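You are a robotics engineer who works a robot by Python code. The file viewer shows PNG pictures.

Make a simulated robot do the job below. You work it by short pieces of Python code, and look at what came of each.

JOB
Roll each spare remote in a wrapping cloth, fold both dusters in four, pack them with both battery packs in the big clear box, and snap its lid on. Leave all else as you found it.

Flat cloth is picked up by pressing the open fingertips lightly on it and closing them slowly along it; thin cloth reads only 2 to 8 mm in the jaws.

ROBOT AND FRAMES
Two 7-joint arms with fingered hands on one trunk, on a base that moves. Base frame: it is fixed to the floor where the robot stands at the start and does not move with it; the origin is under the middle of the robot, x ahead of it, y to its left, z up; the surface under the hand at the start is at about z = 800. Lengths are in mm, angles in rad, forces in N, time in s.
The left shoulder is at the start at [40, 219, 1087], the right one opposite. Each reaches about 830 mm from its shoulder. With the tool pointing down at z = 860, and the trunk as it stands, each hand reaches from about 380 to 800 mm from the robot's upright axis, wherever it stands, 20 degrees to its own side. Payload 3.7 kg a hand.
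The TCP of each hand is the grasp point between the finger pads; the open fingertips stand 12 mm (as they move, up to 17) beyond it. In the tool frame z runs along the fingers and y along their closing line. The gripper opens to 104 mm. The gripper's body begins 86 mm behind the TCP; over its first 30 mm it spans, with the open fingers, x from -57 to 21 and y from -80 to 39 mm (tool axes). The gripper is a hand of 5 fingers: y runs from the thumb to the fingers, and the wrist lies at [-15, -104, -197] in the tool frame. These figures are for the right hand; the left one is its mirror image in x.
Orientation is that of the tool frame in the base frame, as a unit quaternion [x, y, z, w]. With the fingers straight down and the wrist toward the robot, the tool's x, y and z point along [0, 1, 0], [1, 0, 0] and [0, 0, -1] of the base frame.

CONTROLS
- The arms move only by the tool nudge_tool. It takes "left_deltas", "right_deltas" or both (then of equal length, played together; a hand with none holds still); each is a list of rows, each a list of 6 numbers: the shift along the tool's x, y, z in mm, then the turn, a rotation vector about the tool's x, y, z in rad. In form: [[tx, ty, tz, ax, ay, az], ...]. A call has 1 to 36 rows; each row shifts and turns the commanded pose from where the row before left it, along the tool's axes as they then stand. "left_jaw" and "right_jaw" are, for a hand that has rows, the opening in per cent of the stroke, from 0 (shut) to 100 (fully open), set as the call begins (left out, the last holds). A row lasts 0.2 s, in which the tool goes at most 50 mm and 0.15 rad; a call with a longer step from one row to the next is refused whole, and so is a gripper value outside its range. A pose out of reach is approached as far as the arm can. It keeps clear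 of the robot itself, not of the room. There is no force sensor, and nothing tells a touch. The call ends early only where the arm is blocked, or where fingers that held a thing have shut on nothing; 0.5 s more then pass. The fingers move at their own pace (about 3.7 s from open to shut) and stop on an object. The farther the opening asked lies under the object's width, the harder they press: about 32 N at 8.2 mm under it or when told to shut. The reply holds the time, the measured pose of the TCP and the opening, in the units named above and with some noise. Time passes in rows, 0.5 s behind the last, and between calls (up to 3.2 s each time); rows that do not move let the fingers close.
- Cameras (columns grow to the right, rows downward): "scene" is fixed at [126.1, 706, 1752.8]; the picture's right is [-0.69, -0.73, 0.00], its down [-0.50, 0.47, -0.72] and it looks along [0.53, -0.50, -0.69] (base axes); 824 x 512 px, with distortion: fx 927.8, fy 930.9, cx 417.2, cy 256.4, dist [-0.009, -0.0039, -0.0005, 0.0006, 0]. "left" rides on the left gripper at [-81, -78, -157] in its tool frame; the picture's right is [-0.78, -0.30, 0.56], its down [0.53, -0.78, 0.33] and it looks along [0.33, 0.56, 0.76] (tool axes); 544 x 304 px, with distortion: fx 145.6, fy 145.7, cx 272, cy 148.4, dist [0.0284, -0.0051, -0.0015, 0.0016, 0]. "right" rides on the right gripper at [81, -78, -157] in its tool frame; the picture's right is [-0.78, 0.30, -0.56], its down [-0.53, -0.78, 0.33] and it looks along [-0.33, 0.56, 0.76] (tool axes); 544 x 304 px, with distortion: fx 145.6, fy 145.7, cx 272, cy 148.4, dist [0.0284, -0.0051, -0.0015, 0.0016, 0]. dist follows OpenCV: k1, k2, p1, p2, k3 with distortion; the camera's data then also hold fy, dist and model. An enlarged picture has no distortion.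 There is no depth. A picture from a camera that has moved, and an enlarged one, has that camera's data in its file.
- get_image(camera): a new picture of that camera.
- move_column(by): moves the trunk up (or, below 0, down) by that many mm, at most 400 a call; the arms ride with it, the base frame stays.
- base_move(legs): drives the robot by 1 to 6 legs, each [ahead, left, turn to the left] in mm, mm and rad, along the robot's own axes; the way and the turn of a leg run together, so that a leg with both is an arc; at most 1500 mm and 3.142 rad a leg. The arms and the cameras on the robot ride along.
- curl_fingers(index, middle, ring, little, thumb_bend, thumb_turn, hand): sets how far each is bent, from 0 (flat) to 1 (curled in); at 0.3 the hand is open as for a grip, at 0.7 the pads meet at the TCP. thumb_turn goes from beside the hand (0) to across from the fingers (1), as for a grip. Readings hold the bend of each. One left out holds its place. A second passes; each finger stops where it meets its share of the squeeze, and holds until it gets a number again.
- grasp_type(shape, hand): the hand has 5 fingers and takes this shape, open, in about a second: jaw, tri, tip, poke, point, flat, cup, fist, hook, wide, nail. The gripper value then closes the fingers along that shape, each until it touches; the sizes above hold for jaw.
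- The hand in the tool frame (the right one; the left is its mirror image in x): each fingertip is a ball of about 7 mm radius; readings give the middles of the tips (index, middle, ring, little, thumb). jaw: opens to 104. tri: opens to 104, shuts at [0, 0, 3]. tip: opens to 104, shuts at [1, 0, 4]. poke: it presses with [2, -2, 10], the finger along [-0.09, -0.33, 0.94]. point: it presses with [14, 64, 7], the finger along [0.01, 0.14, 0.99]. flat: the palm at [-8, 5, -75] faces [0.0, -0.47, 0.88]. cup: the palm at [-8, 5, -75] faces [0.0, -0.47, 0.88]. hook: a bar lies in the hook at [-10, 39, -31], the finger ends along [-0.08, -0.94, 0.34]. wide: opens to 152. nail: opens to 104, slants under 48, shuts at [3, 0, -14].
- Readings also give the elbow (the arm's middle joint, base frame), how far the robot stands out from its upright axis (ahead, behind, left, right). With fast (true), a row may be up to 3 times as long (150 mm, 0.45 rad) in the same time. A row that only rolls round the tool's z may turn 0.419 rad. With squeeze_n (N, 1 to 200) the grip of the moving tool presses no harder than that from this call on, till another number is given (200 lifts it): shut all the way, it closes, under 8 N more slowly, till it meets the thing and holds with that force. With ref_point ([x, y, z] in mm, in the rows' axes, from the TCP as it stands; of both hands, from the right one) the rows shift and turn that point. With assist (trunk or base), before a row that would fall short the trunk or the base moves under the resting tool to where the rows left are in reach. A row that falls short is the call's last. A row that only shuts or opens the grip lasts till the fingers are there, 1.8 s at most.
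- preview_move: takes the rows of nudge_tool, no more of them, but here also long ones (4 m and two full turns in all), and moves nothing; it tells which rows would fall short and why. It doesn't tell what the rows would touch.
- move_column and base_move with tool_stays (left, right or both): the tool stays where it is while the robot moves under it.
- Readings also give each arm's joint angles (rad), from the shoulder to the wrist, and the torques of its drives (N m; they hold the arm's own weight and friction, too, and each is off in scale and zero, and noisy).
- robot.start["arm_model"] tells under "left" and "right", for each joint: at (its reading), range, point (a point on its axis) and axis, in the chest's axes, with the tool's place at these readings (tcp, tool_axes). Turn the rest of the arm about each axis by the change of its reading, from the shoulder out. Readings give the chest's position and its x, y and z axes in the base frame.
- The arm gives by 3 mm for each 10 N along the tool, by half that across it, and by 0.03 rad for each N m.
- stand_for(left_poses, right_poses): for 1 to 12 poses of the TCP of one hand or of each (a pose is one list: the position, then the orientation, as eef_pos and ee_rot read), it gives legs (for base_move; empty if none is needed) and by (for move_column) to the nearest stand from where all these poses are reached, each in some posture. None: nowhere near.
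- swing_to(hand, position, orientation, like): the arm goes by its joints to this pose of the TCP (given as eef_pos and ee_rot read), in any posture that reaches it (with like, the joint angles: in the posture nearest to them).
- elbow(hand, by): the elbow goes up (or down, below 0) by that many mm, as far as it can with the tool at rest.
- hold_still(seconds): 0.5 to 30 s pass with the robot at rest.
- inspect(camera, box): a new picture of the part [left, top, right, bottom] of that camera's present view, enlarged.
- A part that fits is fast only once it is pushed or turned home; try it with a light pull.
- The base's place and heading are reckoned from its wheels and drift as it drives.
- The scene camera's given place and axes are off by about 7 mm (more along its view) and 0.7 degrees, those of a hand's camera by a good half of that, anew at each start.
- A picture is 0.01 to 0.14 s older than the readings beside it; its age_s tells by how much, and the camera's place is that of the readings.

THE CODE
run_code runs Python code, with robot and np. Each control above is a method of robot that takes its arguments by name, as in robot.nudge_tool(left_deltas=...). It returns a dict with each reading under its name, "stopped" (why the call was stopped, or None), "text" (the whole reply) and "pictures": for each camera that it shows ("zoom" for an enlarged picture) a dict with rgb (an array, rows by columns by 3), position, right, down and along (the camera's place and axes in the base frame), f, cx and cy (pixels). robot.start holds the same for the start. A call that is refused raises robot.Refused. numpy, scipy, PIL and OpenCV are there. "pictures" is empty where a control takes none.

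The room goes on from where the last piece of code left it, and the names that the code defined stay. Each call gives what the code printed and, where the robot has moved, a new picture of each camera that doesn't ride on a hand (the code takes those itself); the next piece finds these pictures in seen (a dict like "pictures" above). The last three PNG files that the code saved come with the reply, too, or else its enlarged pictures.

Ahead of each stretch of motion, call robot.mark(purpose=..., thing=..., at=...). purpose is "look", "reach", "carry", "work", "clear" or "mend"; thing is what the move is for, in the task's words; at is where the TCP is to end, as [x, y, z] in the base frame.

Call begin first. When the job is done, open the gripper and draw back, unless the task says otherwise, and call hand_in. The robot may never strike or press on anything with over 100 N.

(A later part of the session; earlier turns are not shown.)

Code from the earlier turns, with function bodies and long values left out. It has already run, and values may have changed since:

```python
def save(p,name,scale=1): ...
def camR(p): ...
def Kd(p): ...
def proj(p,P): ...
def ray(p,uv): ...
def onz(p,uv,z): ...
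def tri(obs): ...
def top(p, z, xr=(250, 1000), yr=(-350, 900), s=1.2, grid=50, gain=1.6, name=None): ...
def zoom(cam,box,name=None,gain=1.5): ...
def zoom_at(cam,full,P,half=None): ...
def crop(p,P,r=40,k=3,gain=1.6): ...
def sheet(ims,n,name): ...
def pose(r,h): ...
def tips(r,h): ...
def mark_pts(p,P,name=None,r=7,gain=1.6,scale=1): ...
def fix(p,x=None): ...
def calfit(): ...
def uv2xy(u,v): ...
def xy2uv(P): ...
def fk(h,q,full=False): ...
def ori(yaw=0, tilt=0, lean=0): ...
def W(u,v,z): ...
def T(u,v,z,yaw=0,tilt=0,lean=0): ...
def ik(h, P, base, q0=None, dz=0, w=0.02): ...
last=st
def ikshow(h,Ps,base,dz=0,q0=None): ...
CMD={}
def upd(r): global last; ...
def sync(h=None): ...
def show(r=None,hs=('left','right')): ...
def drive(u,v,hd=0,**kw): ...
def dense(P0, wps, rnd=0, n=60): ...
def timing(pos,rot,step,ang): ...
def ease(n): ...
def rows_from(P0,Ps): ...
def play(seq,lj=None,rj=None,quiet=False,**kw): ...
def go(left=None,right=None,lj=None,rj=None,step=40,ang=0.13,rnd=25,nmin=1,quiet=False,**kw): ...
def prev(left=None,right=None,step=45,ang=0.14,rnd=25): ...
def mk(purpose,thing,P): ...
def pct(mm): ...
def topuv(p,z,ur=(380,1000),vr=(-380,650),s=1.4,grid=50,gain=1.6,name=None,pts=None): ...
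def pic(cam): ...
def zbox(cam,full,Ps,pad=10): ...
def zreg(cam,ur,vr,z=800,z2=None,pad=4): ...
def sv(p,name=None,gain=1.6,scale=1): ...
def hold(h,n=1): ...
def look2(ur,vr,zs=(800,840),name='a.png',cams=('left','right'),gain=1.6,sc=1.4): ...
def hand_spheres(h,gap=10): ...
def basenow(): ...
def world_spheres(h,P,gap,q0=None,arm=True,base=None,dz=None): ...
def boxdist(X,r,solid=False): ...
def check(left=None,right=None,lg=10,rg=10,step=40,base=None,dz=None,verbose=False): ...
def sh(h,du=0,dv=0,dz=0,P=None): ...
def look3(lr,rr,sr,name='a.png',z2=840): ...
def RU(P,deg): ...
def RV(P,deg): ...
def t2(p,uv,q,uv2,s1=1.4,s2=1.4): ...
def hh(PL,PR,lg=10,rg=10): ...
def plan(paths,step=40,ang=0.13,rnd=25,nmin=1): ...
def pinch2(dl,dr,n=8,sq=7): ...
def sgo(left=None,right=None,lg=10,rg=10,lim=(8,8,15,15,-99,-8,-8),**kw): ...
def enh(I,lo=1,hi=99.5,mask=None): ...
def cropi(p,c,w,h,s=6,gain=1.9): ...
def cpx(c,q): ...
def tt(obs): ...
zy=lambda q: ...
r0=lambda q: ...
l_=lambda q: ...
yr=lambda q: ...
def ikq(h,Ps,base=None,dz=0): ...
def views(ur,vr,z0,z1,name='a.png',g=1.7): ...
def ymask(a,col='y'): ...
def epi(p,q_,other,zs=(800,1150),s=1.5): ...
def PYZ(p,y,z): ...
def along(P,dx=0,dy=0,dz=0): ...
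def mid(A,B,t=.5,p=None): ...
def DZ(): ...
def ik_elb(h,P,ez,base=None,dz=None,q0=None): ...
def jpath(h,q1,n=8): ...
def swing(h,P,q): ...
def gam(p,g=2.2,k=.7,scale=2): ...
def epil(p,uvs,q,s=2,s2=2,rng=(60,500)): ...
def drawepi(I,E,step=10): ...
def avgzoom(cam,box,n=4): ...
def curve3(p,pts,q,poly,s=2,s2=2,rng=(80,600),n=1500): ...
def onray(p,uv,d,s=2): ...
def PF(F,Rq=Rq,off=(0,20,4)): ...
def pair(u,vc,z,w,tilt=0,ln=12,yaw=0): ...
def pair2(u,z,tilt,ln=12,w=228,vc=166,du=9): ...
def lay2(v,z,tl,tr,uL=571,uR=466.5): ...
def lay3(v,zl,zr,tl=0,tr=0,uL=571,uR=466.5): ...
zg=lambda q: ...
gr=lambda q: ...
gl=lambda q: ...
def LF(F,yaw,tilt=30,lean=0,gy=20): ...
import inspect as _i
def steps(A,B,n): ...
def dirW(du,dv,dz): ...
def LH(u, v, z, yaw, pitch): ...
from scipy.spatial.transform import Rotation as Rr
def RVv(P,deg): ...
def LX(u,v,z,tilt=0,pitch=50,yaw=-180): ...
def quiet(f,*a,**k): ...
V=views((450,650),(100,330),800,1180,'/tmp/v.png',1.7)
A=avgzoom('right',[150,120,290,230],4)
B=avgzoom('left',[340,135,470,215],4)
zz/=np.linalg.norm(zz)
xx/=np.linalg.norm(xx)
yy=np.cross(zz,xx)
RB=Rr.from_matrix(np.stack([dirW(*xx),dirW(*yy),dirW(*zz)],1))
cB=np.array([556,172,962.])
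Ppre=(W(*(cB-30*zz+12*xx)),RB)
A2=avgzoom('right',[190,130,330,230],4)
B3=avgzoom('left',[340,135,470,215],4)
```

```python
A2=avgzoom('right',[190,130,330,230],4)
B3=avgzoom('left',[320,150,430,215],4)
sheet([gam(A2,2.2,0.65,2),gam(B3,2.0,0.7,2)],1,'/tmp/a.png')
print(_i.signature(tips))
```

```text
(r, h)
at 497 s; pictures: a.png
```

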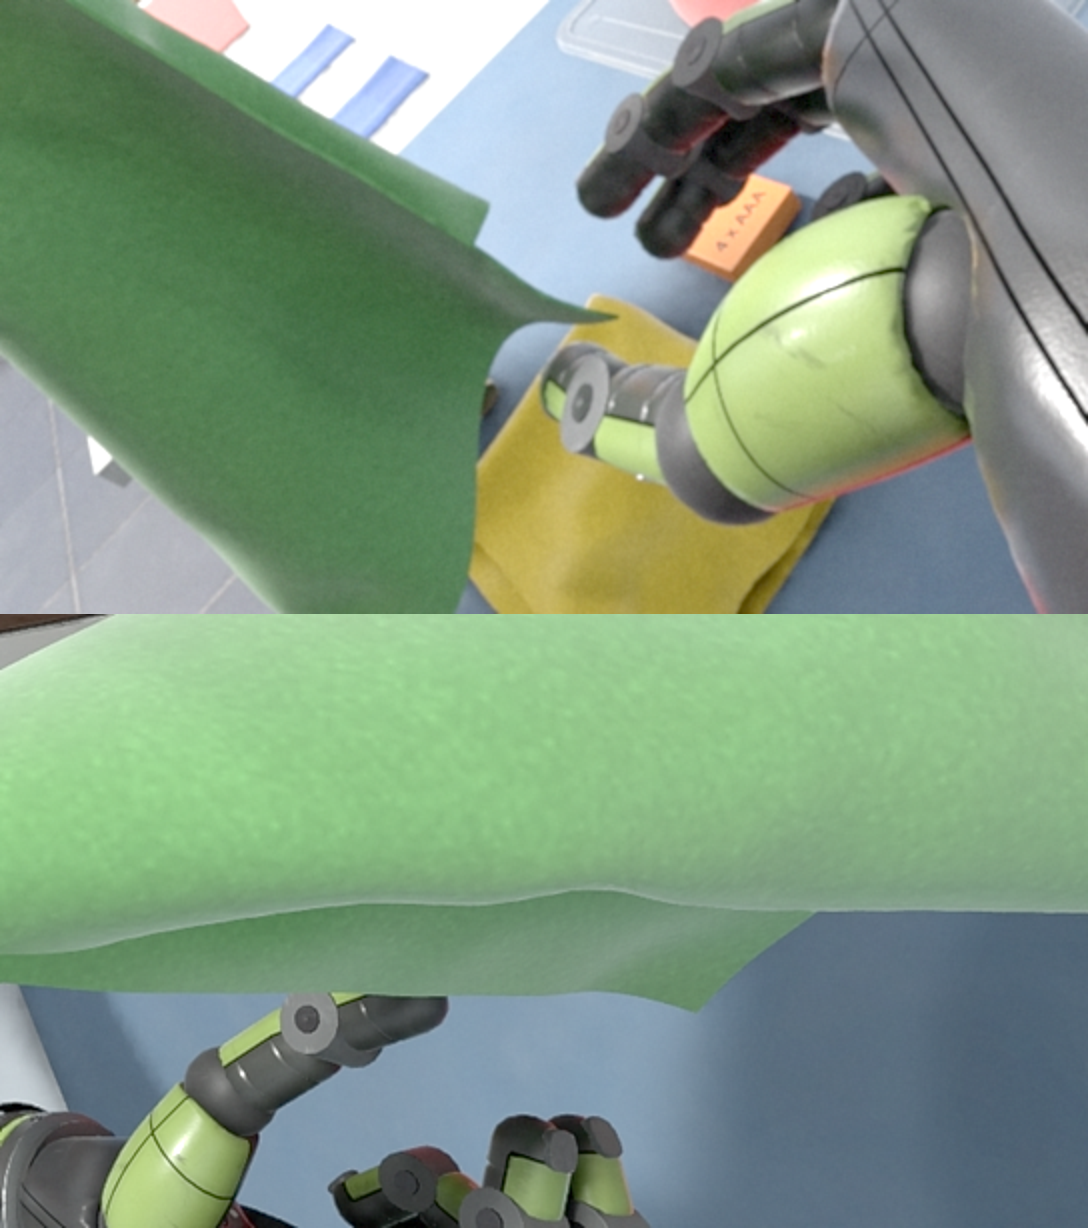

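```python
Pr=pose(last,'right')
def intool(X,h='right'):
    P=pose(last,h); return np.round(P[1].inv().apply(W(*X)-P[0]),1)
tp=tips(last,'right')
print('tips in left view',np.round(proj(B3,tp[[0,1,4]])*2), 'in right view',np.round(proj(A2,tp[[0,1,4]])*2))
c=t2(A2,(620,317),B3,(697,397),2,2); print(c,intool(c[0]))
for X in curve3(A2,[(560,321),(520,327),(495,352)],B3,[(697,397),(740,352),(815,298),(850,270)]): print('hem',intool(X))
for X in curve3(A2,[(550,295),(480,250),(380,195),(250,120)],B3,[(697,397),(620,379),(560,379),(450,380),(300,378),(0,368)]): print('edge',intool(X))
```

```text
tips in left view [[537. 511.]
 [584. 501.]
 [412. 353.]] in right view [[604. 177.]
 [660. 225.]
 [575. 377.]]
(array([568., 177., 949.]), np.float64(3.5)) [-24.1  11.9  33.5]
(560, 321) [555. 210. 934.] res 12.5 [850. 270.]
(520, 327) [546. 216. 939.] res 62.5 [850. 270.]
(495, 352) [536. 218. 938.] res 117.5 [850. 270.]
hem [-25.1  15.   71.7]
hem [-17.2  10.3  79.1]
hem [-15.1   2.3  84.7]
(550, 295) [556. 160. 985.] res 0.4 [467. 380.]
(480, 250) [ 552.  166. 1003.] res 0.4 [414. 380.]
(380, 195) [ 547.  169. 1027.] res 0.4 [322. 378.]
(250, 120) [ 541.  175. 1053.] res 0.6 [221. 375.]
edge [ 7.2 -5.5 11.4]
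edge [25.9 -4.8 11.1]
edge [50.3 -7.   7.4]
edge [78.  -8.1  5.1]
at 497 s; pictures: none, as the robot has not moved
```

```python
for d in [(0,-25),(5,-25),(0,-32)]:
    c=t2(A2,(620,317),B3,(697+d[0],397+d[1]),2,2); print(c,intool(c[0]), np.linalg.norm(W(*c[0])-pose(last,'left')[0]))
# ray of right cam in tool frame
for z in (940,950,960,970):
    X=xy2uv(onz(A2,(310,158.5),z))[0]; print(z,np.round(X),intool(X),round(np.linalg.norm(W(*X)-pose(last,'left')[0])))
```

```text
(array([566., 178., 948.]), np.float64(1.1)) [-24.3  10.6  35.5] 259.29576215415904
(array([566., 179., 947.]), np.float64(1.2)) [-24.9  11.   36.7] 259.94702130956415
(array([565., 179., 947.]), np.float64(0.5)) [-24.7  10.1  37.1] 259.7165068885877
940 [566. 186. 940.] [-29.2  13.7  45.3] 265
950 [565. 176. 950.] [-22.8   8.4  33.6] 258
960 [564. 166. 960.] [-16.4   3.2  22. ] 252
970 [563. 155. 970.] [-10.   -2.1  10.3] 246
at 497 s; pictures: none, as the robot has not moved
```

```python
P0=pose(last,'right')
P1=along(P0,-11,10,12); P2=along(P0,-12,12,54)
mk('reach','green duster',P2)
sgo(right=[P1,P2],rj=pct(32),lim=(12,8,25,15,8,-8,-8),step=14,rnd=8)
A2=avgzoom('right',[210,140,320,220],3)
B3=avgzoom('left',[340,150,450,215],3)
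sheet([gam(A2,2.2,0.65,2),gam(B3,2.0,0.7,2)],1,'/tmp/a.png')
```

```text
min: hands 189 box 104 wallR 142 wallB 331 table 126 ikL -0 ikR -0 rows [1, 0, 0, 0, 1, 0, 0] of 2
t 498.3 stopped None
  right [556.9 198.  952.1] err [ 0.1  0.3 -0.6] [0.2 0.1 0. ] gap 30.7 elb [ 293. -161.  984.] q [0.58, 0.28, -0.64, 1.37, 1.66, -0.92, 0.13]
at 499 s; pictures: scene, a.png
```

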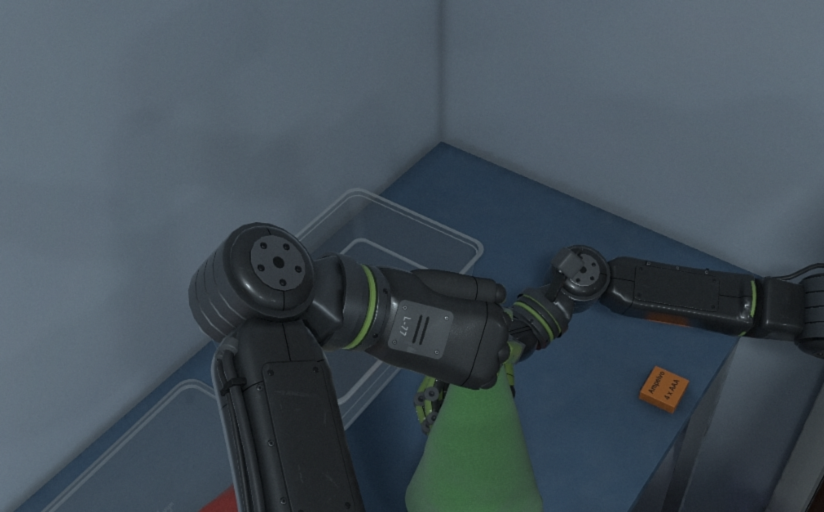

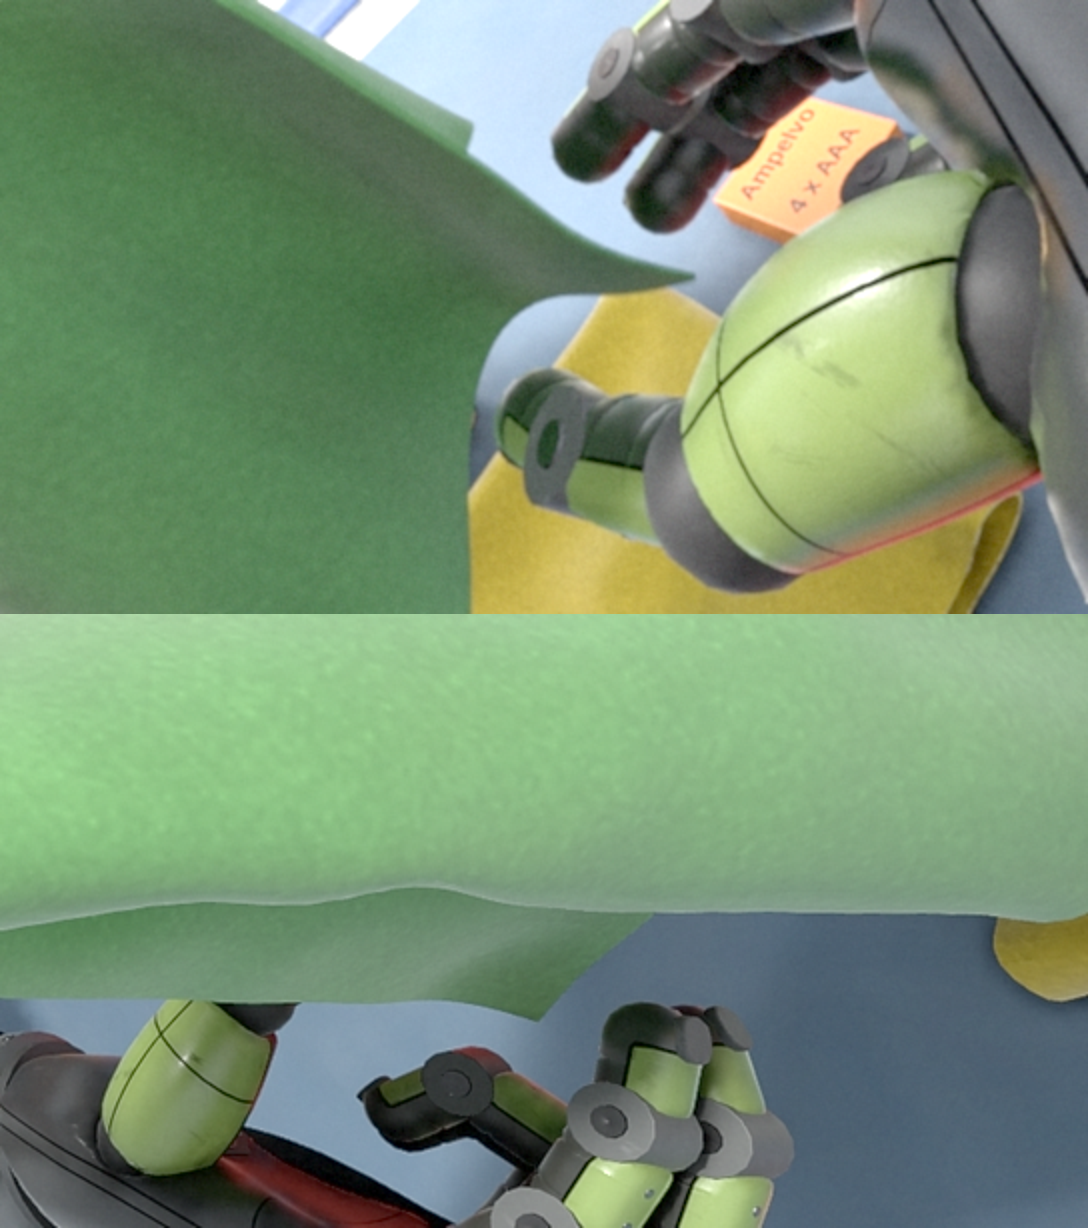

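```python
tp=tips(last,'right')
print('tips in left view',np.round(proj(B3,tp[[0,1,4]])*2), 'in right view',np.round(proj(A2,tp[[0,1,4]])*2))
c=t2(A2,(695,277),B3,(540,407-25),2,2); print(c,intool(c[0]))
for X in curve3(A2,[(640,291),(590,294),(540,298)],B3,[(540,382),(580,338),(650,275),(700,235)]): print('hem',intool(X))
```

```text
tips in left view [[658. 379.]
 [706. 379.]
 [456. 213.]] in right view [[576. 142.]
 [649. 194.]
 [531. 410.]]
(array([568., 183., 948.]), np.float64(1.4)) [-10.7   2.4 -15.6]
(640, 291) [561. 198. 940.] res 0.4 [607. 314.]
(590, 294) [556. 210. 937.] res 0.2 [659. 268.]
(540, 298) [550. 221. 936.] res 16.7 [700. 235.]
hem [-12.1   3.2   2.6]
hem [-10.    4.2  16.1]
hem [-6.3  3.9 28.2]
at 499 s; pictures: none, as the robot has not moved
```

```python
P3=along(pose(last,'right'),2,2,3)
mk('reach','green duster',P3)
play([(None,P3)] ,rj=0,squeeze_n=7) if False else None
import types
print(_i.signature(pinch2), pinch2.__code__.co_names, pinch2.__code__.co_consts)
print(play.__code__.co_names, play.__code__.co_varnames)
```

```text
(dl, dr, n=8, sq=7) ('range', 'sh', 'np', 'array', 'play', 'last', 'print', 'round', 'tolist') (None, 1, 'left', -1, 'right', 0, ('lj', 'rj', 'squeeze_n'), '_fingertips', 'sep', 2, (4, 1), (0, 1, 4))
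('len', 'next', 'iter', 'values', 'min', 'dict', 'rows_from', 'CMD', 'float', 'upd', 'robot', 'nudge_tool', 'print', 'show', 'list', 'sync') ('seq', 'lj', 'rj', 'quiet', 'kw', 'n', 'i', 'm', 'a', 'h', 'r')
at 499 s; pictures: none, as the robot has not moved
```

```python
P0=CMD['right']
seq={'right':[along(P0,2*t,2*t,3*t) for t in (0.5,1,1,1,1,1)]}
play(seq,rj=0,squeeze_n=7)
print(last['right_fingertips'],last['left_fingertips'])
A2=avgzoom('right',[210,140,320,220],3)
B3=avgzoom('left',[255,150,345,205],3)
sheet([gam(A2,2.2,0.65,1.6),gam(B3,2.0,0.7,1.6)],1,'/tmp/a.png')
```

```text
t 500.5 stopped None
  right [557.1 202.5 953.5] err [ 0.2  0.8 -0. ] [0.2 0.1 0. ] gap 0.0 elb [ 295. -159.  984.] q [0.58, 0.27, -0.64, 1.37, 1.65, -0.92, 0.14]
[[10.7, 1.6, 4.1], [-7.4, 4.5, 5.5], [-25.0, -6.6, -56.0], [-35.4, -7.6, -61.8], [-0.6, -7.9, 4.6]] [[-9.0, 4.4, 4.1], [8.5, -0.1, 3.3], [25.0, -4.2, -65.8], [37.4, -5.8, -70.0], [0.2, -6.1, 3.8]]
at 503 s; pictures: scene, a.png
```

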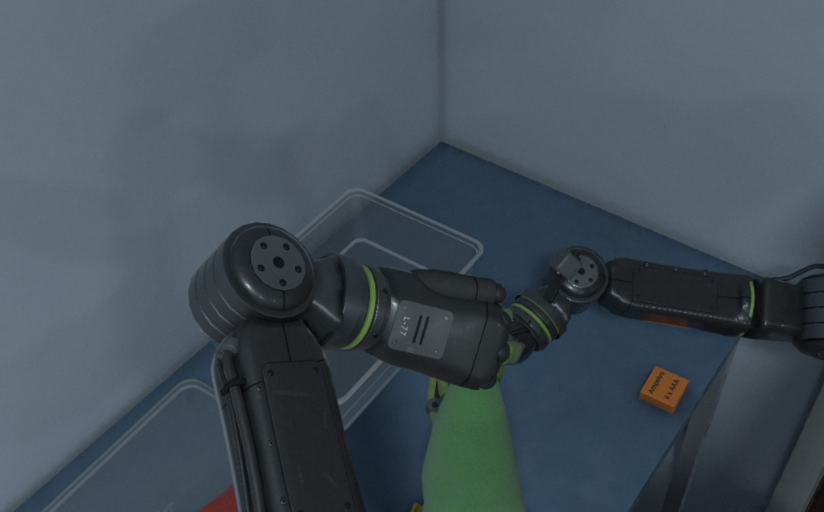

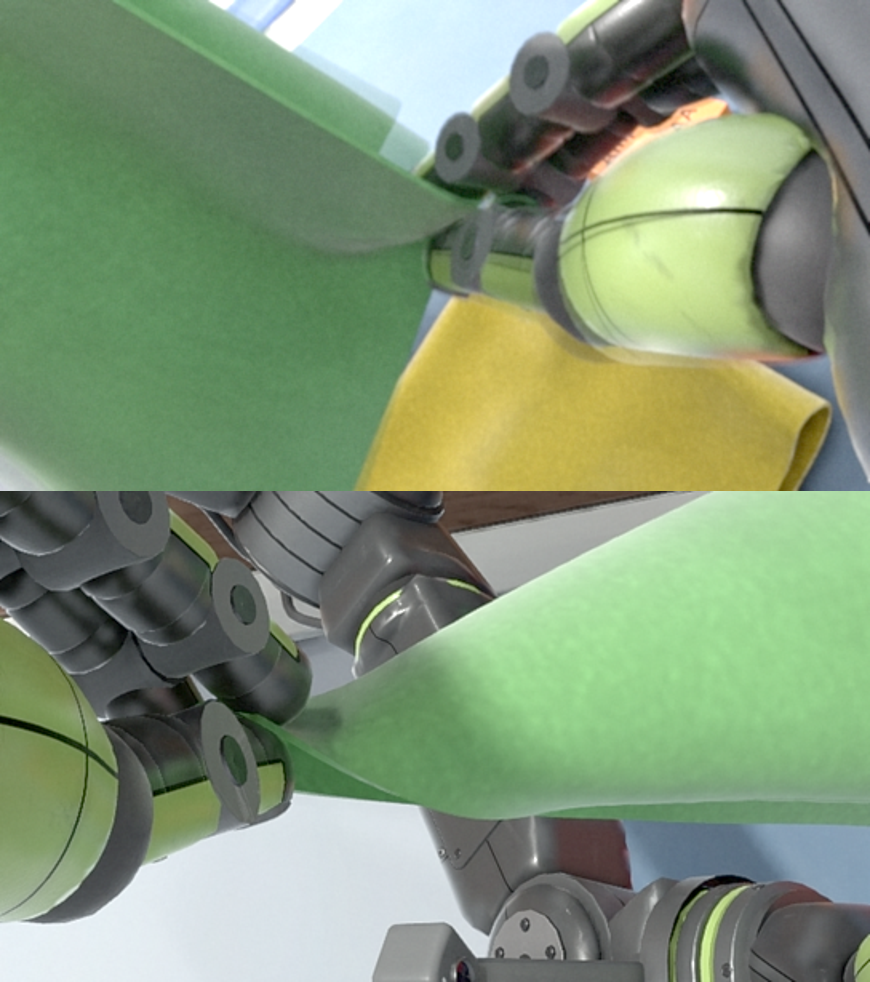

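```python
def RZ(P,deg): return (P[0],Rr.from_rotvec([0,0,np.radians(deg)])*P[1])
def pairG(s,z,tl=0,tr=0,pl=55,lr=15,phi=20,c=(560,35),w=238,yl=-170,ds=0):
    e1=np.array([np.cos(np.radians(phi)),np.sin(np.radians(phi))]); e2=np.array([-e1[1],e1[0]])
    a=np.array(c)+(s-560+ds)*e1+w/2*e2; b=np.array(c)+(s-560)*e1-w/2*e2
    L=RZ(LX(a[0],a[1],z,tl,pl,yl),phi)
    Rt=RZ(RVv(RU(T(b[0],b[1],z,0),lr),-tr),phi)
    return L,Rt
def pathG(**k):
    return [pairG(450,1085,-4,-8,**k),pairG(560,1030,5,0,**k),pairG(660,925,15,8,**k),pairG(612,916,18,14,**k),pairG(568,882,24,30,**k),pairG(538,834,30,42,**k)]
for phi,c,lr in [(20,(560,35),15),(20,(560,35),35),(30,(560,35),15),(30,(560,35),30),(10,(560,40),30)]:
    pp=pathG(phi=phi,c=c,lr=lr)
    o=quiet(check,left=[p[0] for p in pp],right=[p[1] for p in pp])
    print(phi,c,lr,o[0])
```

```text
20 (560, 35) 15 min: hands 156 box 42 wallR -44 wallB 240 table 30 ikL -0 ikR -0 rows [3, 15, 8, 14, 20, 16, 18] of 21
20 (560, 35) 35 min: hands 168 box 32 wallR -50 wallB 235 table 26 ikL -0 ikR -0 rows [4, 15, 8, 14, 20, 16, 18] of 21
30 (560, 35) 15 min: hands 156 box 33 wallR -27 wallB 216 table 30 ikL -0 ikR -0 rows [4, 16, 9, 15, 21, 19, 19] of 22
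30 (560, 35) 30 min: hands 169 box 23 wallR -24 wallB 211 table 27 ikL -0 ikR -0 rows [2, 16, 9, 15, 21, 19, 19] of 22
10 (560, 40) 30 min: hands 166 box 55 wallR -63 wallB 260 table 27 ikL -0 ikR -0 rows [4, 15, 8, 14, 20, 14, 18] of 21
at 503 s; pictures: none, as the robot has not moved
```

```python
def tst(pp,**k):
    o=quiet(check,left=[p[0] for p in pp],right=[p[1] for p in pp],**k); return o[0]
def pathRev(**k):
    return [pairG(670,1085,4,4,**k),pairG(560,1030,0,0,**k),pairG(460,925,-5,-10,**k),pairG(508,916,-10,-16,**k),pairG(552,882,-16,-28,**k),pairG(582,834,-20,-36,**k)]
for phi,c in [(90,(552,105)),(75,(552,80)),(60,(552,60))]:
    for lr in (10,25):
        print('rev',phi,c,lr,tst(pathRev(phi=phi,c=c,lr=lr,pl=45)))
        print('fwd',phi,c,lr,tst(pathG(phi=phi,c=(c[0],c[1]-20),lr=lr,pl=45)))
print(basenow() if callable(basenow) else basenow)
```

```text
rev 90 (552, 105) 10 min: hands 97 box -12 wallR 161 wallB 204 table 40 ikL -25 ikR -48 rows [15, 23, 0, 19, 23, 12, 23] of 24
fwd 90 (552, 105) 10 min: hands 39 box -15 wallR 147 wallB 204 table 31 ikL -0 ikR -56 rows [12, 24, 3, 15, 24, 7, 24] of 25
rev 90 (552, 105) 25 min: hands 98 box -12 wallR 162 wallB 156 table 40 ikL -25 ikR -77 rows [16, 23, 0, 20, 23, 12, 23] of 24
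fwd 90 (552, 105) 25 min: hands 34 box -35 wallR 152 wallB 156 table 28 ikL -0 ikR -89 rows [11, 24, 2, 13, 24, 7, 24] of 25
rev 75 (552, 80) 10 min: hands 137 box -12 wallR 122 wallB 197 table 39 ikL -0 ikR -38 rows [5, 21, 16, 21, 21, 8, 21] of 22
fwd 75 (552, 80) 10 min: hands 122 box 6 wallR 99 wallB 211 table 31 ikL -0 ikR -24 rows [10, 22, 9, 16, 22, 6, 22] of 23
rev 75 (552, 80) 25 min: hands 129 box -12 wallR 160 wallB 153 table 39 ikL -0 ikR -64 rows [15, 21, 0, 21, 21, 8, 21] of 22
fwd 75 (552, 80) 25 min: hands 78 box -13 wallR 119 wallB 174 table 28 ikL -0 ikR -57 rows [10, 22, 22, 16, 22, 6, 22] of 23
rev 60 (552, 60) 10 min: hands 143 box -12 wallR 54 wallB 198 table 39 ikL -0 ikR -26 rows [4, 20, 15, 8, 20, 9, 20] of 21
fwd 60 (552, 60) 10 min: hands 139 box 16 wallR 38 wallB 205 table 31 ikL -0 ikR -0 rows [4, 18, 9, 15, 21, 7, 20] of 22
rev 60 (552, 60) 25 min: hands 161 box -12 wallR 132 wallB 166 table 39 ikL -0 ikR -48 rows [3, 19, 14, 19, 19, 8, 19] of 20
fwd 60 (552, 60) 25 min: hands 157 box 10 wallR 58 wallB 192 table 28 ikL -0 ikR -23 rows [3, 17, 8, 14, 20, 6, 20] of 21
(np.float64(67.4163029510705), np.float64(130.67858315886915), np.float64(0.026761414789406086))
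at 503 s; pictures: none, as the robot has not moved
```

```python
G=dict(phi=55,c=(556,40),lr=10,pl=52,w=238)
def up(P,dz): return (P[0]+np.array([0,0,dz]),P[1])
Lf,Rf=pairG(455,1086,-3,-6,**G); Lf=up(Lf,10)
L0,R0_=CMD['left'],CMD['right']
SL=[];SR=[]
d0=R0_[0]-L0[0]; d1=Rf[0]-Lf[0]
az0,az1=np.arctan2(d0[1],d0[0]),np.arctan2(d1[1],d1[0]); el0,el1=np.arcsin(d0[2]/np.linalg.norm(d0)),np.arcsin(d1[2]/np.linalg.norm(d1))
for t in np.linspace(0,1,11)[1:]:
    tl=t*t*(3-2*t)
    pL=L0[0]+(Lf[0]-L0[0])*np.array([tl,tl,t**3])
    te=min(1,t*1.1)
    el=el0+(el1-el0)*te; az=az0+(az1-az0)*t; r_=np.linalg.norm(d0)+(238-np.linalg.norm(d0))*min(1,t*4)
    pR=pL+r_*np.array([np.cos(el)*np.cos(az),np.cos(el)*np.sin(az),np.sin(el)])
    SL.append((pL,mid(L0,Lf,t)[1])); SR.append((pR,mid(R0_,Rf,te)[1]))
    print(np.round(xy2uv(pL)),np.round(xy2uv(pR)))
print(quiet(check,left=SL,right=SR)[0])
print(tst(list(zip(SL,SR))+pathG(**G)[1:]))
```

```text
[ 502.  244. 1190.] [577. 176. 968.]
[ 494.  226. 1189.] [590. 142. 987.]
[ 482.  201. 1187.] [ 598.  101. 1005.]
[ 467.  170. 1184.] [ 603.   57. 1024.]
[ 452.  136. 1178.] [ 605.   13. 1044.]
[ 436.  102. 1170.] [ 603.  -29. 1063.]
[ 421.   71. 1158.] [ 600.  -65. 1081.]
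[ 409.   46. 1142.] [ 597.  -93. 1097.]
[ 401.   29. 1121.] [ 594. -110. 1109.]
[ 398.   22. 1096.] [ 593. -114. 1086.]
min: hands 178 box 102 wallR 19 wallB 283 table 139 ikL -0 ikR -0 rows [6, 1, 11, 5, 0, 8, 1] of 12
min: hands 178 box 18 wallR 24 wallB 203 table 31 ikL -0 ikR -0 rows [6, 19, 10, 16, 22, 8, 21] of 23
at 503 s; pictures: none, as the robot has not moved
```

```python
mk('work','green duster',SR[7])
play({'left':SL[:8],'right':SR[:8]}) if False else sgo(left=SL[:8],right=SR[:8],lim=(12,8,20,15,8,-8,-8),step=22,ang=0.08,rnd=10)
upd(robot.hold_still(seconds=1.0))
V=views((380,650),(-130,120),800,1150,'/tmp/v.png',1.7)
```

```text
min: hands 178 box 102 wallR 30 wallB 283 table 138 ikL -0 ikR -0 rows [6, 1, 10, 6, 0, 8, 1] of 11
t 507.4 stopped None
  left [ 409.1   46.7 1142.1] err [-0.3  0.7  0.2] [-0.4  0.2 -0.1] gap 0.0 elb [ 384.  512. 1244.] q [1.6, 0.58, -1.43, 2.32, 1.23, -0.67, -0.55]
  right [ 598.3  -92.8 1096.4] err [ 1.2  0.5 -0.4] [ 0.   0.4 -0. ] gap 0.0 elb [ 346. -284. 1154.] q [1.18, 0.72, -0.67, 1.34, 1.6, -1.66, -0.29]
at 510 s; pictures: scene, v.png
```

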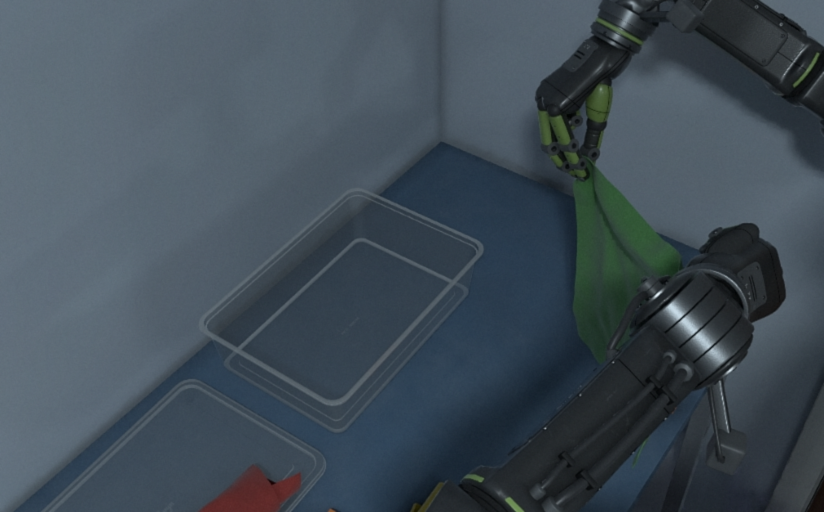

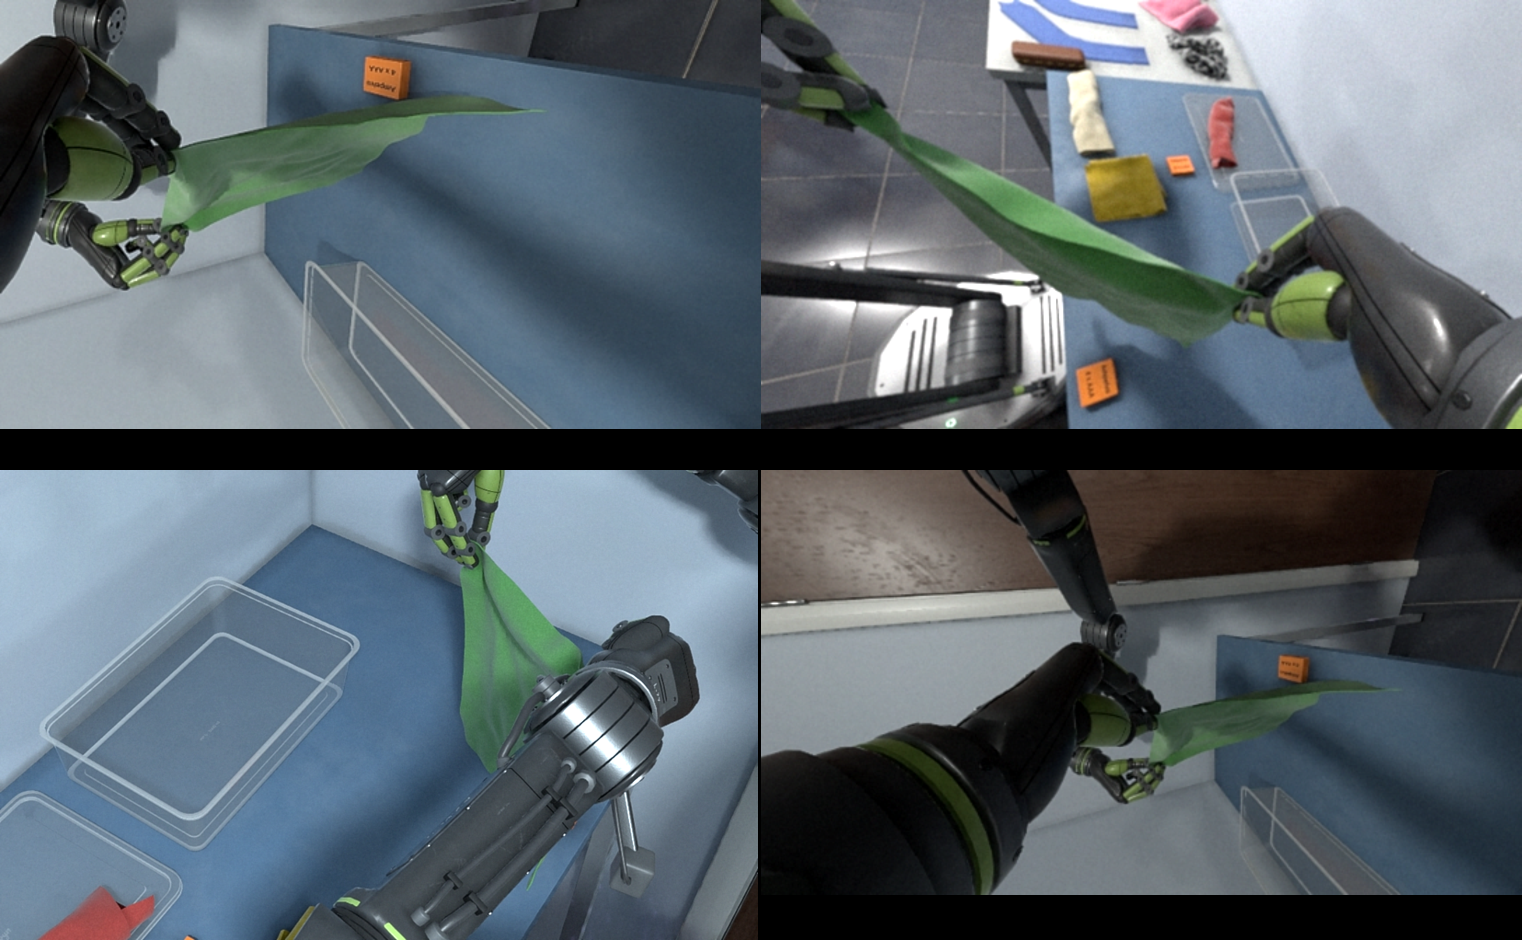

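```python
A=avgzoom('right',[150,110,330,230],4)
B=avgzoom('left',[265,120,470,215],4)
C=avgzoom('scene',[540,140,740,480],3)
sheet([gam(A,2.0,0.7,1.4),gam(B,2.0,0.7,1.4),gam(C,2.0,0.7,0.92)],2,'/tmp/a.png')
```

```text
at 510 s; pictures: a.png
```

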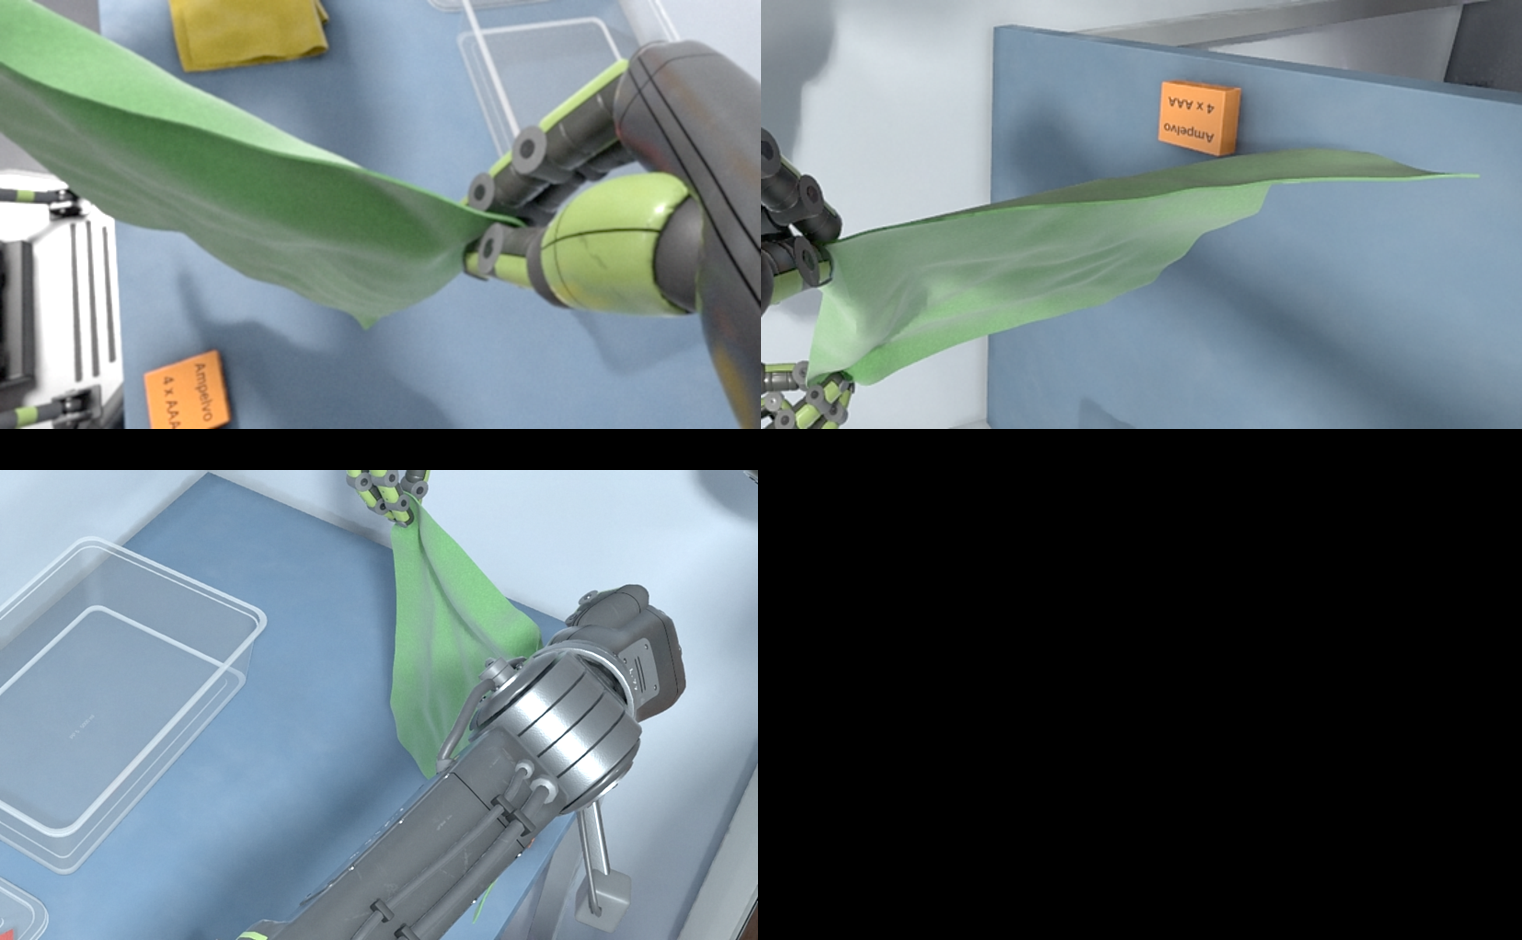

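```python
print('A',t2(B,(1480-761,177),C,(475,452),1.4,0.92))
for q in [(1262-761,208),(1235-761,225),(1200-761,237),(1270-761,185)]:
    print('D',q,t2(A,(368,329),B,q,1.4,1.4))
print('D s',t2(A,(368,329),C,(430,308),1.4,0.92))
print('kink',t2(B,(1160-761,278),C,(397,265),1.4,0.92))
```

```text
A (array([406., 104., 923.]), np.float64(4.1))
D (501, 208) (array([567., -91., 729.]), np.float64(19.6))
D (474, 225) (array([570., -91., 757.]), np.float64(13.9))
D (439, 237) (array([569., -93., 790.]), np.float64(10.6))
D (509, 185) (array([560., -94., 718.]), np.float64(28.4))
D s (array([556., -93., 799.]), np.float64(22.6))
kink (array([565., -74., 855.]), np.float64(3.3))
at 510 s; pictures: none, as the robot has not moved
```

```python
G=dict(phi=55,c=(556,40),lr=10,pl=72,w=243)
Lf,Rf=pairG(462,1088,-3,-4,**G); Lf=up(Lf,8)
mk('work','green duster',Rf)
sgo(left=[Lf],right=[Rf],lim=(12,8,18,15,8,-8,-8),step=14,ang=0.08)
upd(robot.hold_still(seconds=1.0))
V=views((380,650),(-130,120),800,1120,'/tmp/v.png',1.7)
```

```text
min: hands 183 box 215 wallR 22 wallB 295 table 239 ikL -0 ikR -0 rows [0, 4, 4, 0, 4, 1, 0] of 5
t 511.4 stopped None
  left [ 399.2   30.5 1096. ] err [-1.1  1.   0. ] [-0.2 -0.1 -0.3] gap 0.0 elb [ 370.  478. 1101.] q [1.1, 0.46, -1.48, 2.5, 0.11, -0.96, -0.25]
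  right [ 600.  -109.3 1087.4] err [ 0.7  0.7 -0.6] [-0.2  0.1 -0.1] gap 0.0 elb [ 337. -293. 1153.] q [1.16, 0.76, -0.68, 1.4, 1.55, -1.63, -0.38]
at 513 s; pictures: scene, v.png
```

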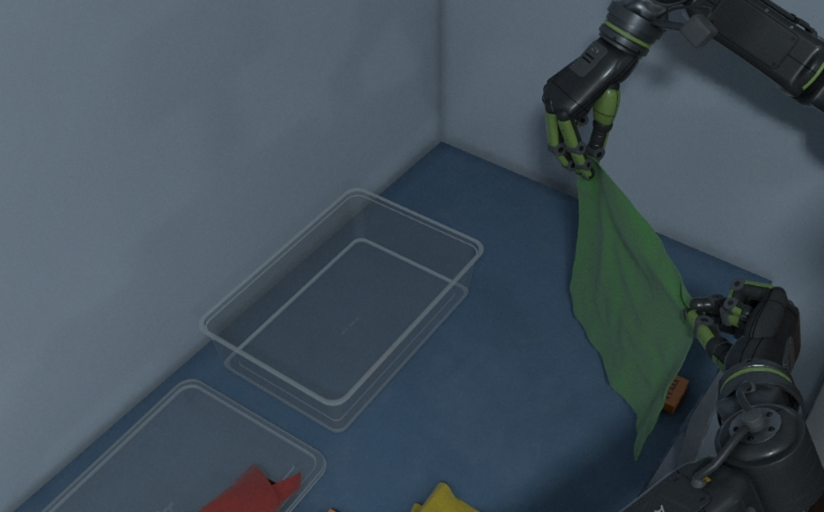

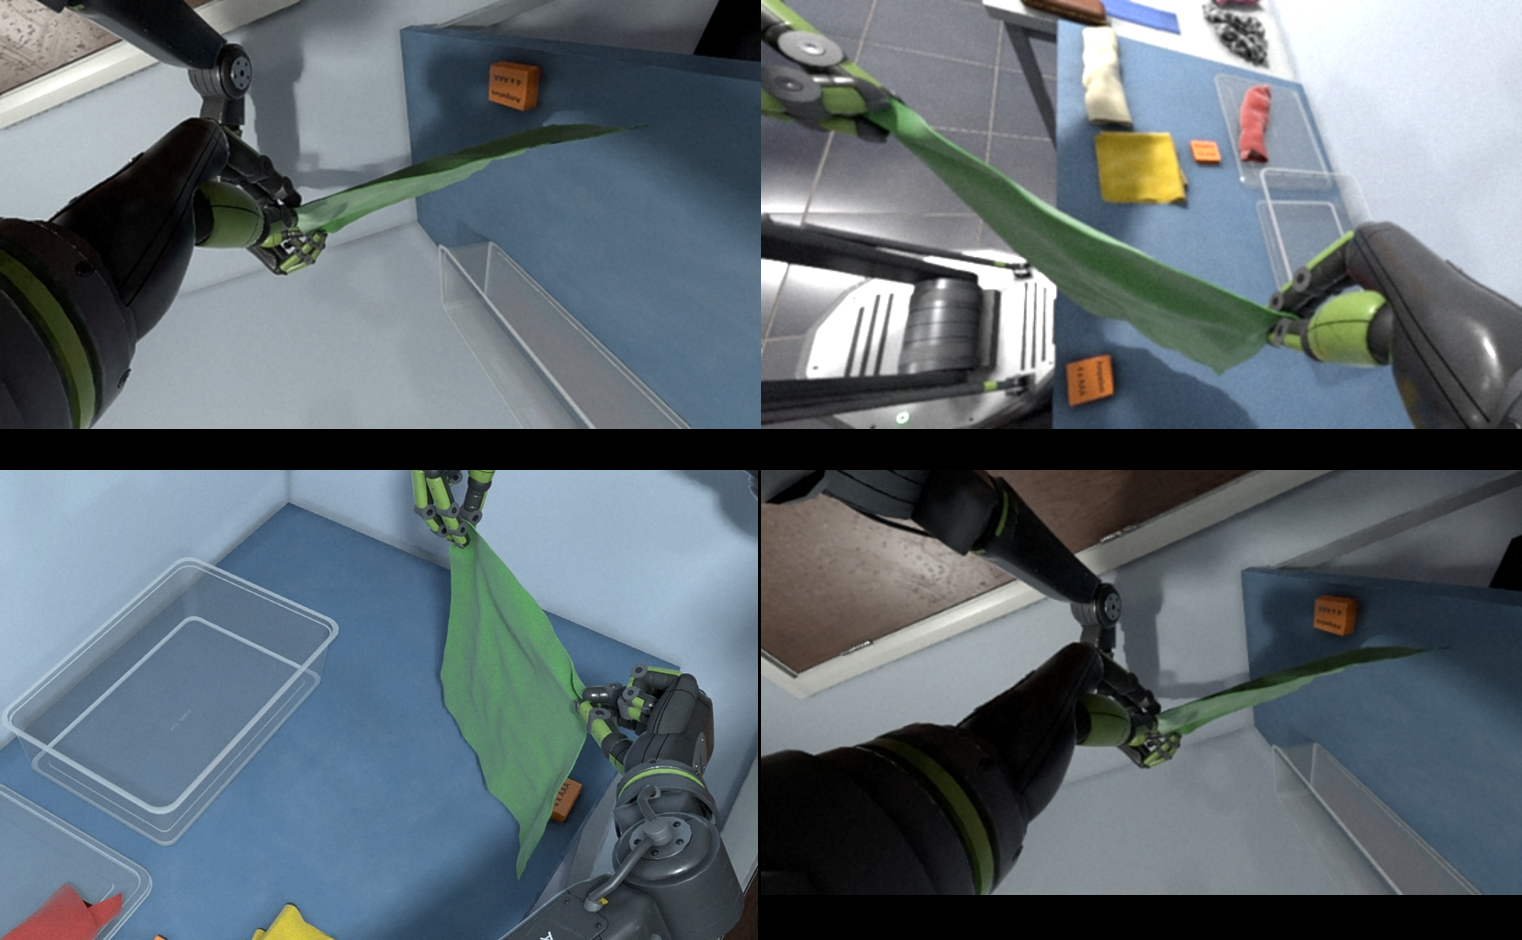

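```python
e1=np.array([np.cos(np.radians(55)),np.sin(np.radians(55))]); e2=np.array([-e1[1],e1[0]]); cG=np.array([556,40.])
def st(X): X=np.array(X,float); return np.round([560+(X[:2]-cG)@e1,(X[:2]-cG)@e2,X[2]],0)
a=t2(V['l'],(648,126),V['s'],(518,408),1.4,0.92); print(a,st(a[0]))
d=t2(V['r'],(1222-761,373),V['s'],(441,218),1.4,0.92); print(d,st(d[0]))
def GG(pl): return dict(phi=55,c=(556,40),lr=10,pl=pl,w=241)
def PG(s,z,tl,tr,pl,dzl=8,ds=0):
    L,R_=pairG(s,z,tl,tr,ds=ds,**GG(pl)); return up(L,dzl),R_
pp=[PG(500,1062,-2,-3,70),PG(565,1030,3,0,66),PG(660,925,12,8,55)]
print(tst(pp))
print(quiet(ikq,'left',[p[0] for p in pp],dz=DZ()))
```

```text
(array([417.,  55., 864.]), np.float64(1.8)) [493. 122. 864.]
(array([ 605., -128.,  849.]), np.float64(0.1)) [ 450. -136.  849.]
min: hands 189 box 30 wallR 31 wallB 192 table 143 ikL -0 ikR -0 rows [7, 7, 0, 7, 7, 5, 6] of 8
['[ 423.   60. 1070.] err 0.0 [1.1, 0.63, -1.51, 2.46, 0.15, -0.77, -0.27] elb [ 347.  521. 1114.] wr [ 305.  233. 1149.]', '[ 460.  113. 1038.] err 0.0 [1.21, 0.83, -1.6, 2.38, 0.28, -0.55, -0.37] elb [ 322.  570. 1152.] wr [ 344.  277. 1136.]', '[515. 191. 933.] err 0.0 [1.37, 0.89, -1.94, 2.1, 0.43, -0.3, -0.53] elb [ 317.  584. 1185.] wr [ 404.  328. 1072.]']
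at 513 s; pictures: none, as the robot has not moved
```

```python
pp=[PG(492,1050,-2,-3,66),PG(565,1020,0,0,58),PG(660,917,5,8,45),PG(612,910,10,14,42),PG(568,880,16,30,40),PG(538,834,24,42,40)]
print(tst(pp))
print('\n'.join(quiet(ikq,'left',[p[0] for p in pp],dz=DZ())))
print('\n'.join(quiet(ikq,'right',[p[1] for p in pp],dz=DZ())))
```

```text
min: hands 179 box 15 wallR 28 wallB 200 table 31 ikL -0 ikR -0 rows [8, 9, 0, 6, 12, 6, 11] of 13
[ 418.   53. 1058.] err 0.0 [1.11, 0.6, -1.52, 2.44, 0.21, -0.8, -0.26] elb [ 354.  512. 1114.] wr [ 306.  224. 1149.]
[ 460.  113. 1028.] err 0.0 [1.3, 0.81, -1.64, 2.34, 0.51, -0.52, -0.38] elb [ 332.  566. 1170.] wr [ 360.  275. 1145.]
[515. 191. 925.] err 0.0 [1.65, 0.77, -2.23, 2.01, 0.7, -0.11, -0.42] elb [ 347.  559. 1242.] wr [ 434.  329. 1082.]
[487. 152. 918.] err 0.0 [1.55, 0.67, -2.09, 2.1, 0.6, -0.4, -0.31] elb [ 367.  534. 1218.] wr [ 405.  274. 1086.]
[462. 116. 888.] err 0.0 [1.42, 0.51, -2.03, 2.09, 0.46, -0.65, -0.21] elb [ 389.  489. 1182.] wr [ 374.  220. 1065.]
[445.  91. 842.] err 0.0 [1.28, 0.34, -2.05, 2.01, 0.32, -0.86, -0.17] elb [ 398.  439. 1138.] wr [ 343.  175. 1023.]
[ 616.  -85. 1050.] err 0.0 [1.12, 0.68, -0.71, 1.34, 1.49, -1.54, -0.42] elb [ 345. -278. 1136.] wr [ 602. -190. 1247.]
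[ 658.  -25. 1020.] err 0.0 [1.14, 0.51, -0.76, 1.16, 1.42, -1.42, -0.47] elb [ 372. -230. 1127.] wr [ 638. -139. 1212.]
[712.  53. 917.] err 0.0 [1.08, 0.23, -0.76, 0.7, 1.42, -1.12, -0.8] elb [ 391. -146. 1100.] wr [ 678.  -82. 1092.]
[685.  13. 910.] err 0.0 [0.91, 0.4, -0.68, 0.97, 1.49, -1.09, -0.82] elb [ 354. -199. 1064.] wr [ 640. -136. 1071.]
[659. -23. 880.] err 0.0 [0.66, 0.45, -0.43, 1.02, 1.73, -1.06, -1.2] elb [ 300. -219. 1016.] wr [ 593. -203.  994.]
[642. -47. 834.] err 0.0 [0.58, 0.38, -0.24, 0.76, 1.93, -1.19, -1.64] elb [ 288. -202.  996.] wr [ 564. -244.  906.]
at 513 s; pictures: none, as the robot has not moved
```

```python
def PG(s,z,tl,tr,pl,dzl=8,ds=0,yl=-182,w=241,lr=10):
    L,R_=pairG(s,z,tl,tr,ds=ds,phi=55,c=(556,40),lr=lr,pl=pl,w=w,yl=yl); return up(L,dzl),R_
pp=[PG(492,1050,0,-3,66,yl=-174),PG(565,1020,6,0,60),PG(657,919,16,8,50),PG(612,910,18,14,46),PG(568,880,22,30,42),PG(538,834,28,42,40)]
print(tst(pp))
print('\n'.join(quiet(ikq,'left',[p[0] for p in pp],dz=DZ())))
mk('work','green duster',pp[2][1])
sgo(left=[p[0] for p in pp[:3]],right=[p[1] for p in pp[:3]],lim=(12,8,18,15,8,-8,-8),step=22,ang=0.08,rnd=15)
V=views((400,720),(-110,220),800,930,'/tmp/v.png',1.7)
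```

```text
min: hands 186 box 16 wallR 28 wallB 201 table 31 ikL -0 ikR -0 rows [9, 9, 0, 6, 12, 3, 11] of 13
[ 418.   53. 1058.] err 0.0 [1.18, 0.63, -1.56, 2.42, 0.28, -0.71, -0.32] elb [ 357.  519. 1133.] wr [ 317.  229. 1152.]
[ 460.  113. 1028.] err 0.0 [1.68, 0.77, -2.02, 2.26, 0.56, -0.22, -0.43] elb [ 347.  558. 1251.] wr [ 386.  285. 1150.]
[513. 189. 927.] err 0.0 [1.81, 0.66, -2.4, 2.01, 0.57, -0.05, -0.46] elb [ 363.  533. 1280.] wr [ 439.  322. 1090.]
[487. 152. 918.] err 0.0 [1.75, 0.55, -2.31, 2.07, 0.59, -0.25, -0.39] elb [ 384.  504. 1270.] wr [ 416.  272. 1092.]
[462. 116. 888.] err 0.0 [1.64, 0.39, -2.24, 2.06, 0.58, -0.48, -0.3] elb [ 407.  457. 1242.] wr [ 390.  217. 1074.]
[445.  91. 842.] err 0.0 [1.51, 0.23, -2.23, 1.97, 0.52, -0.66, -0.24] elb [ 419.  407. 1202.] wr [ 365.  172. 1035.]
min: hands 188 box 24 wallR 27 wallB 194 table 141 ikL -0 ikR -0 rows [8, 8, 0, 8, 8, 3, 7] of 9
t 516.9 stopped None
  left [513.2 188.  926.4] err [ 0.3 -0.5 -0.6] [-0.5  0.   0.3] gap 0.0 elb [ 362.  539. 1274.] q [1.78, 0.67, -2.37, 2.02, 0.87, -0.07, -0.77]
  right [711.1  51.4 919.3] err [0.8 1.1 0.3] [ 0.   0.3 -0.1] gap 0.0 elb [ 389. -154. 1096.] q [1.06, 0.27, -0.76, 0.78, 1.42, -1.13, -0.76]
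at 517 s; pictures: scene, v.png
```

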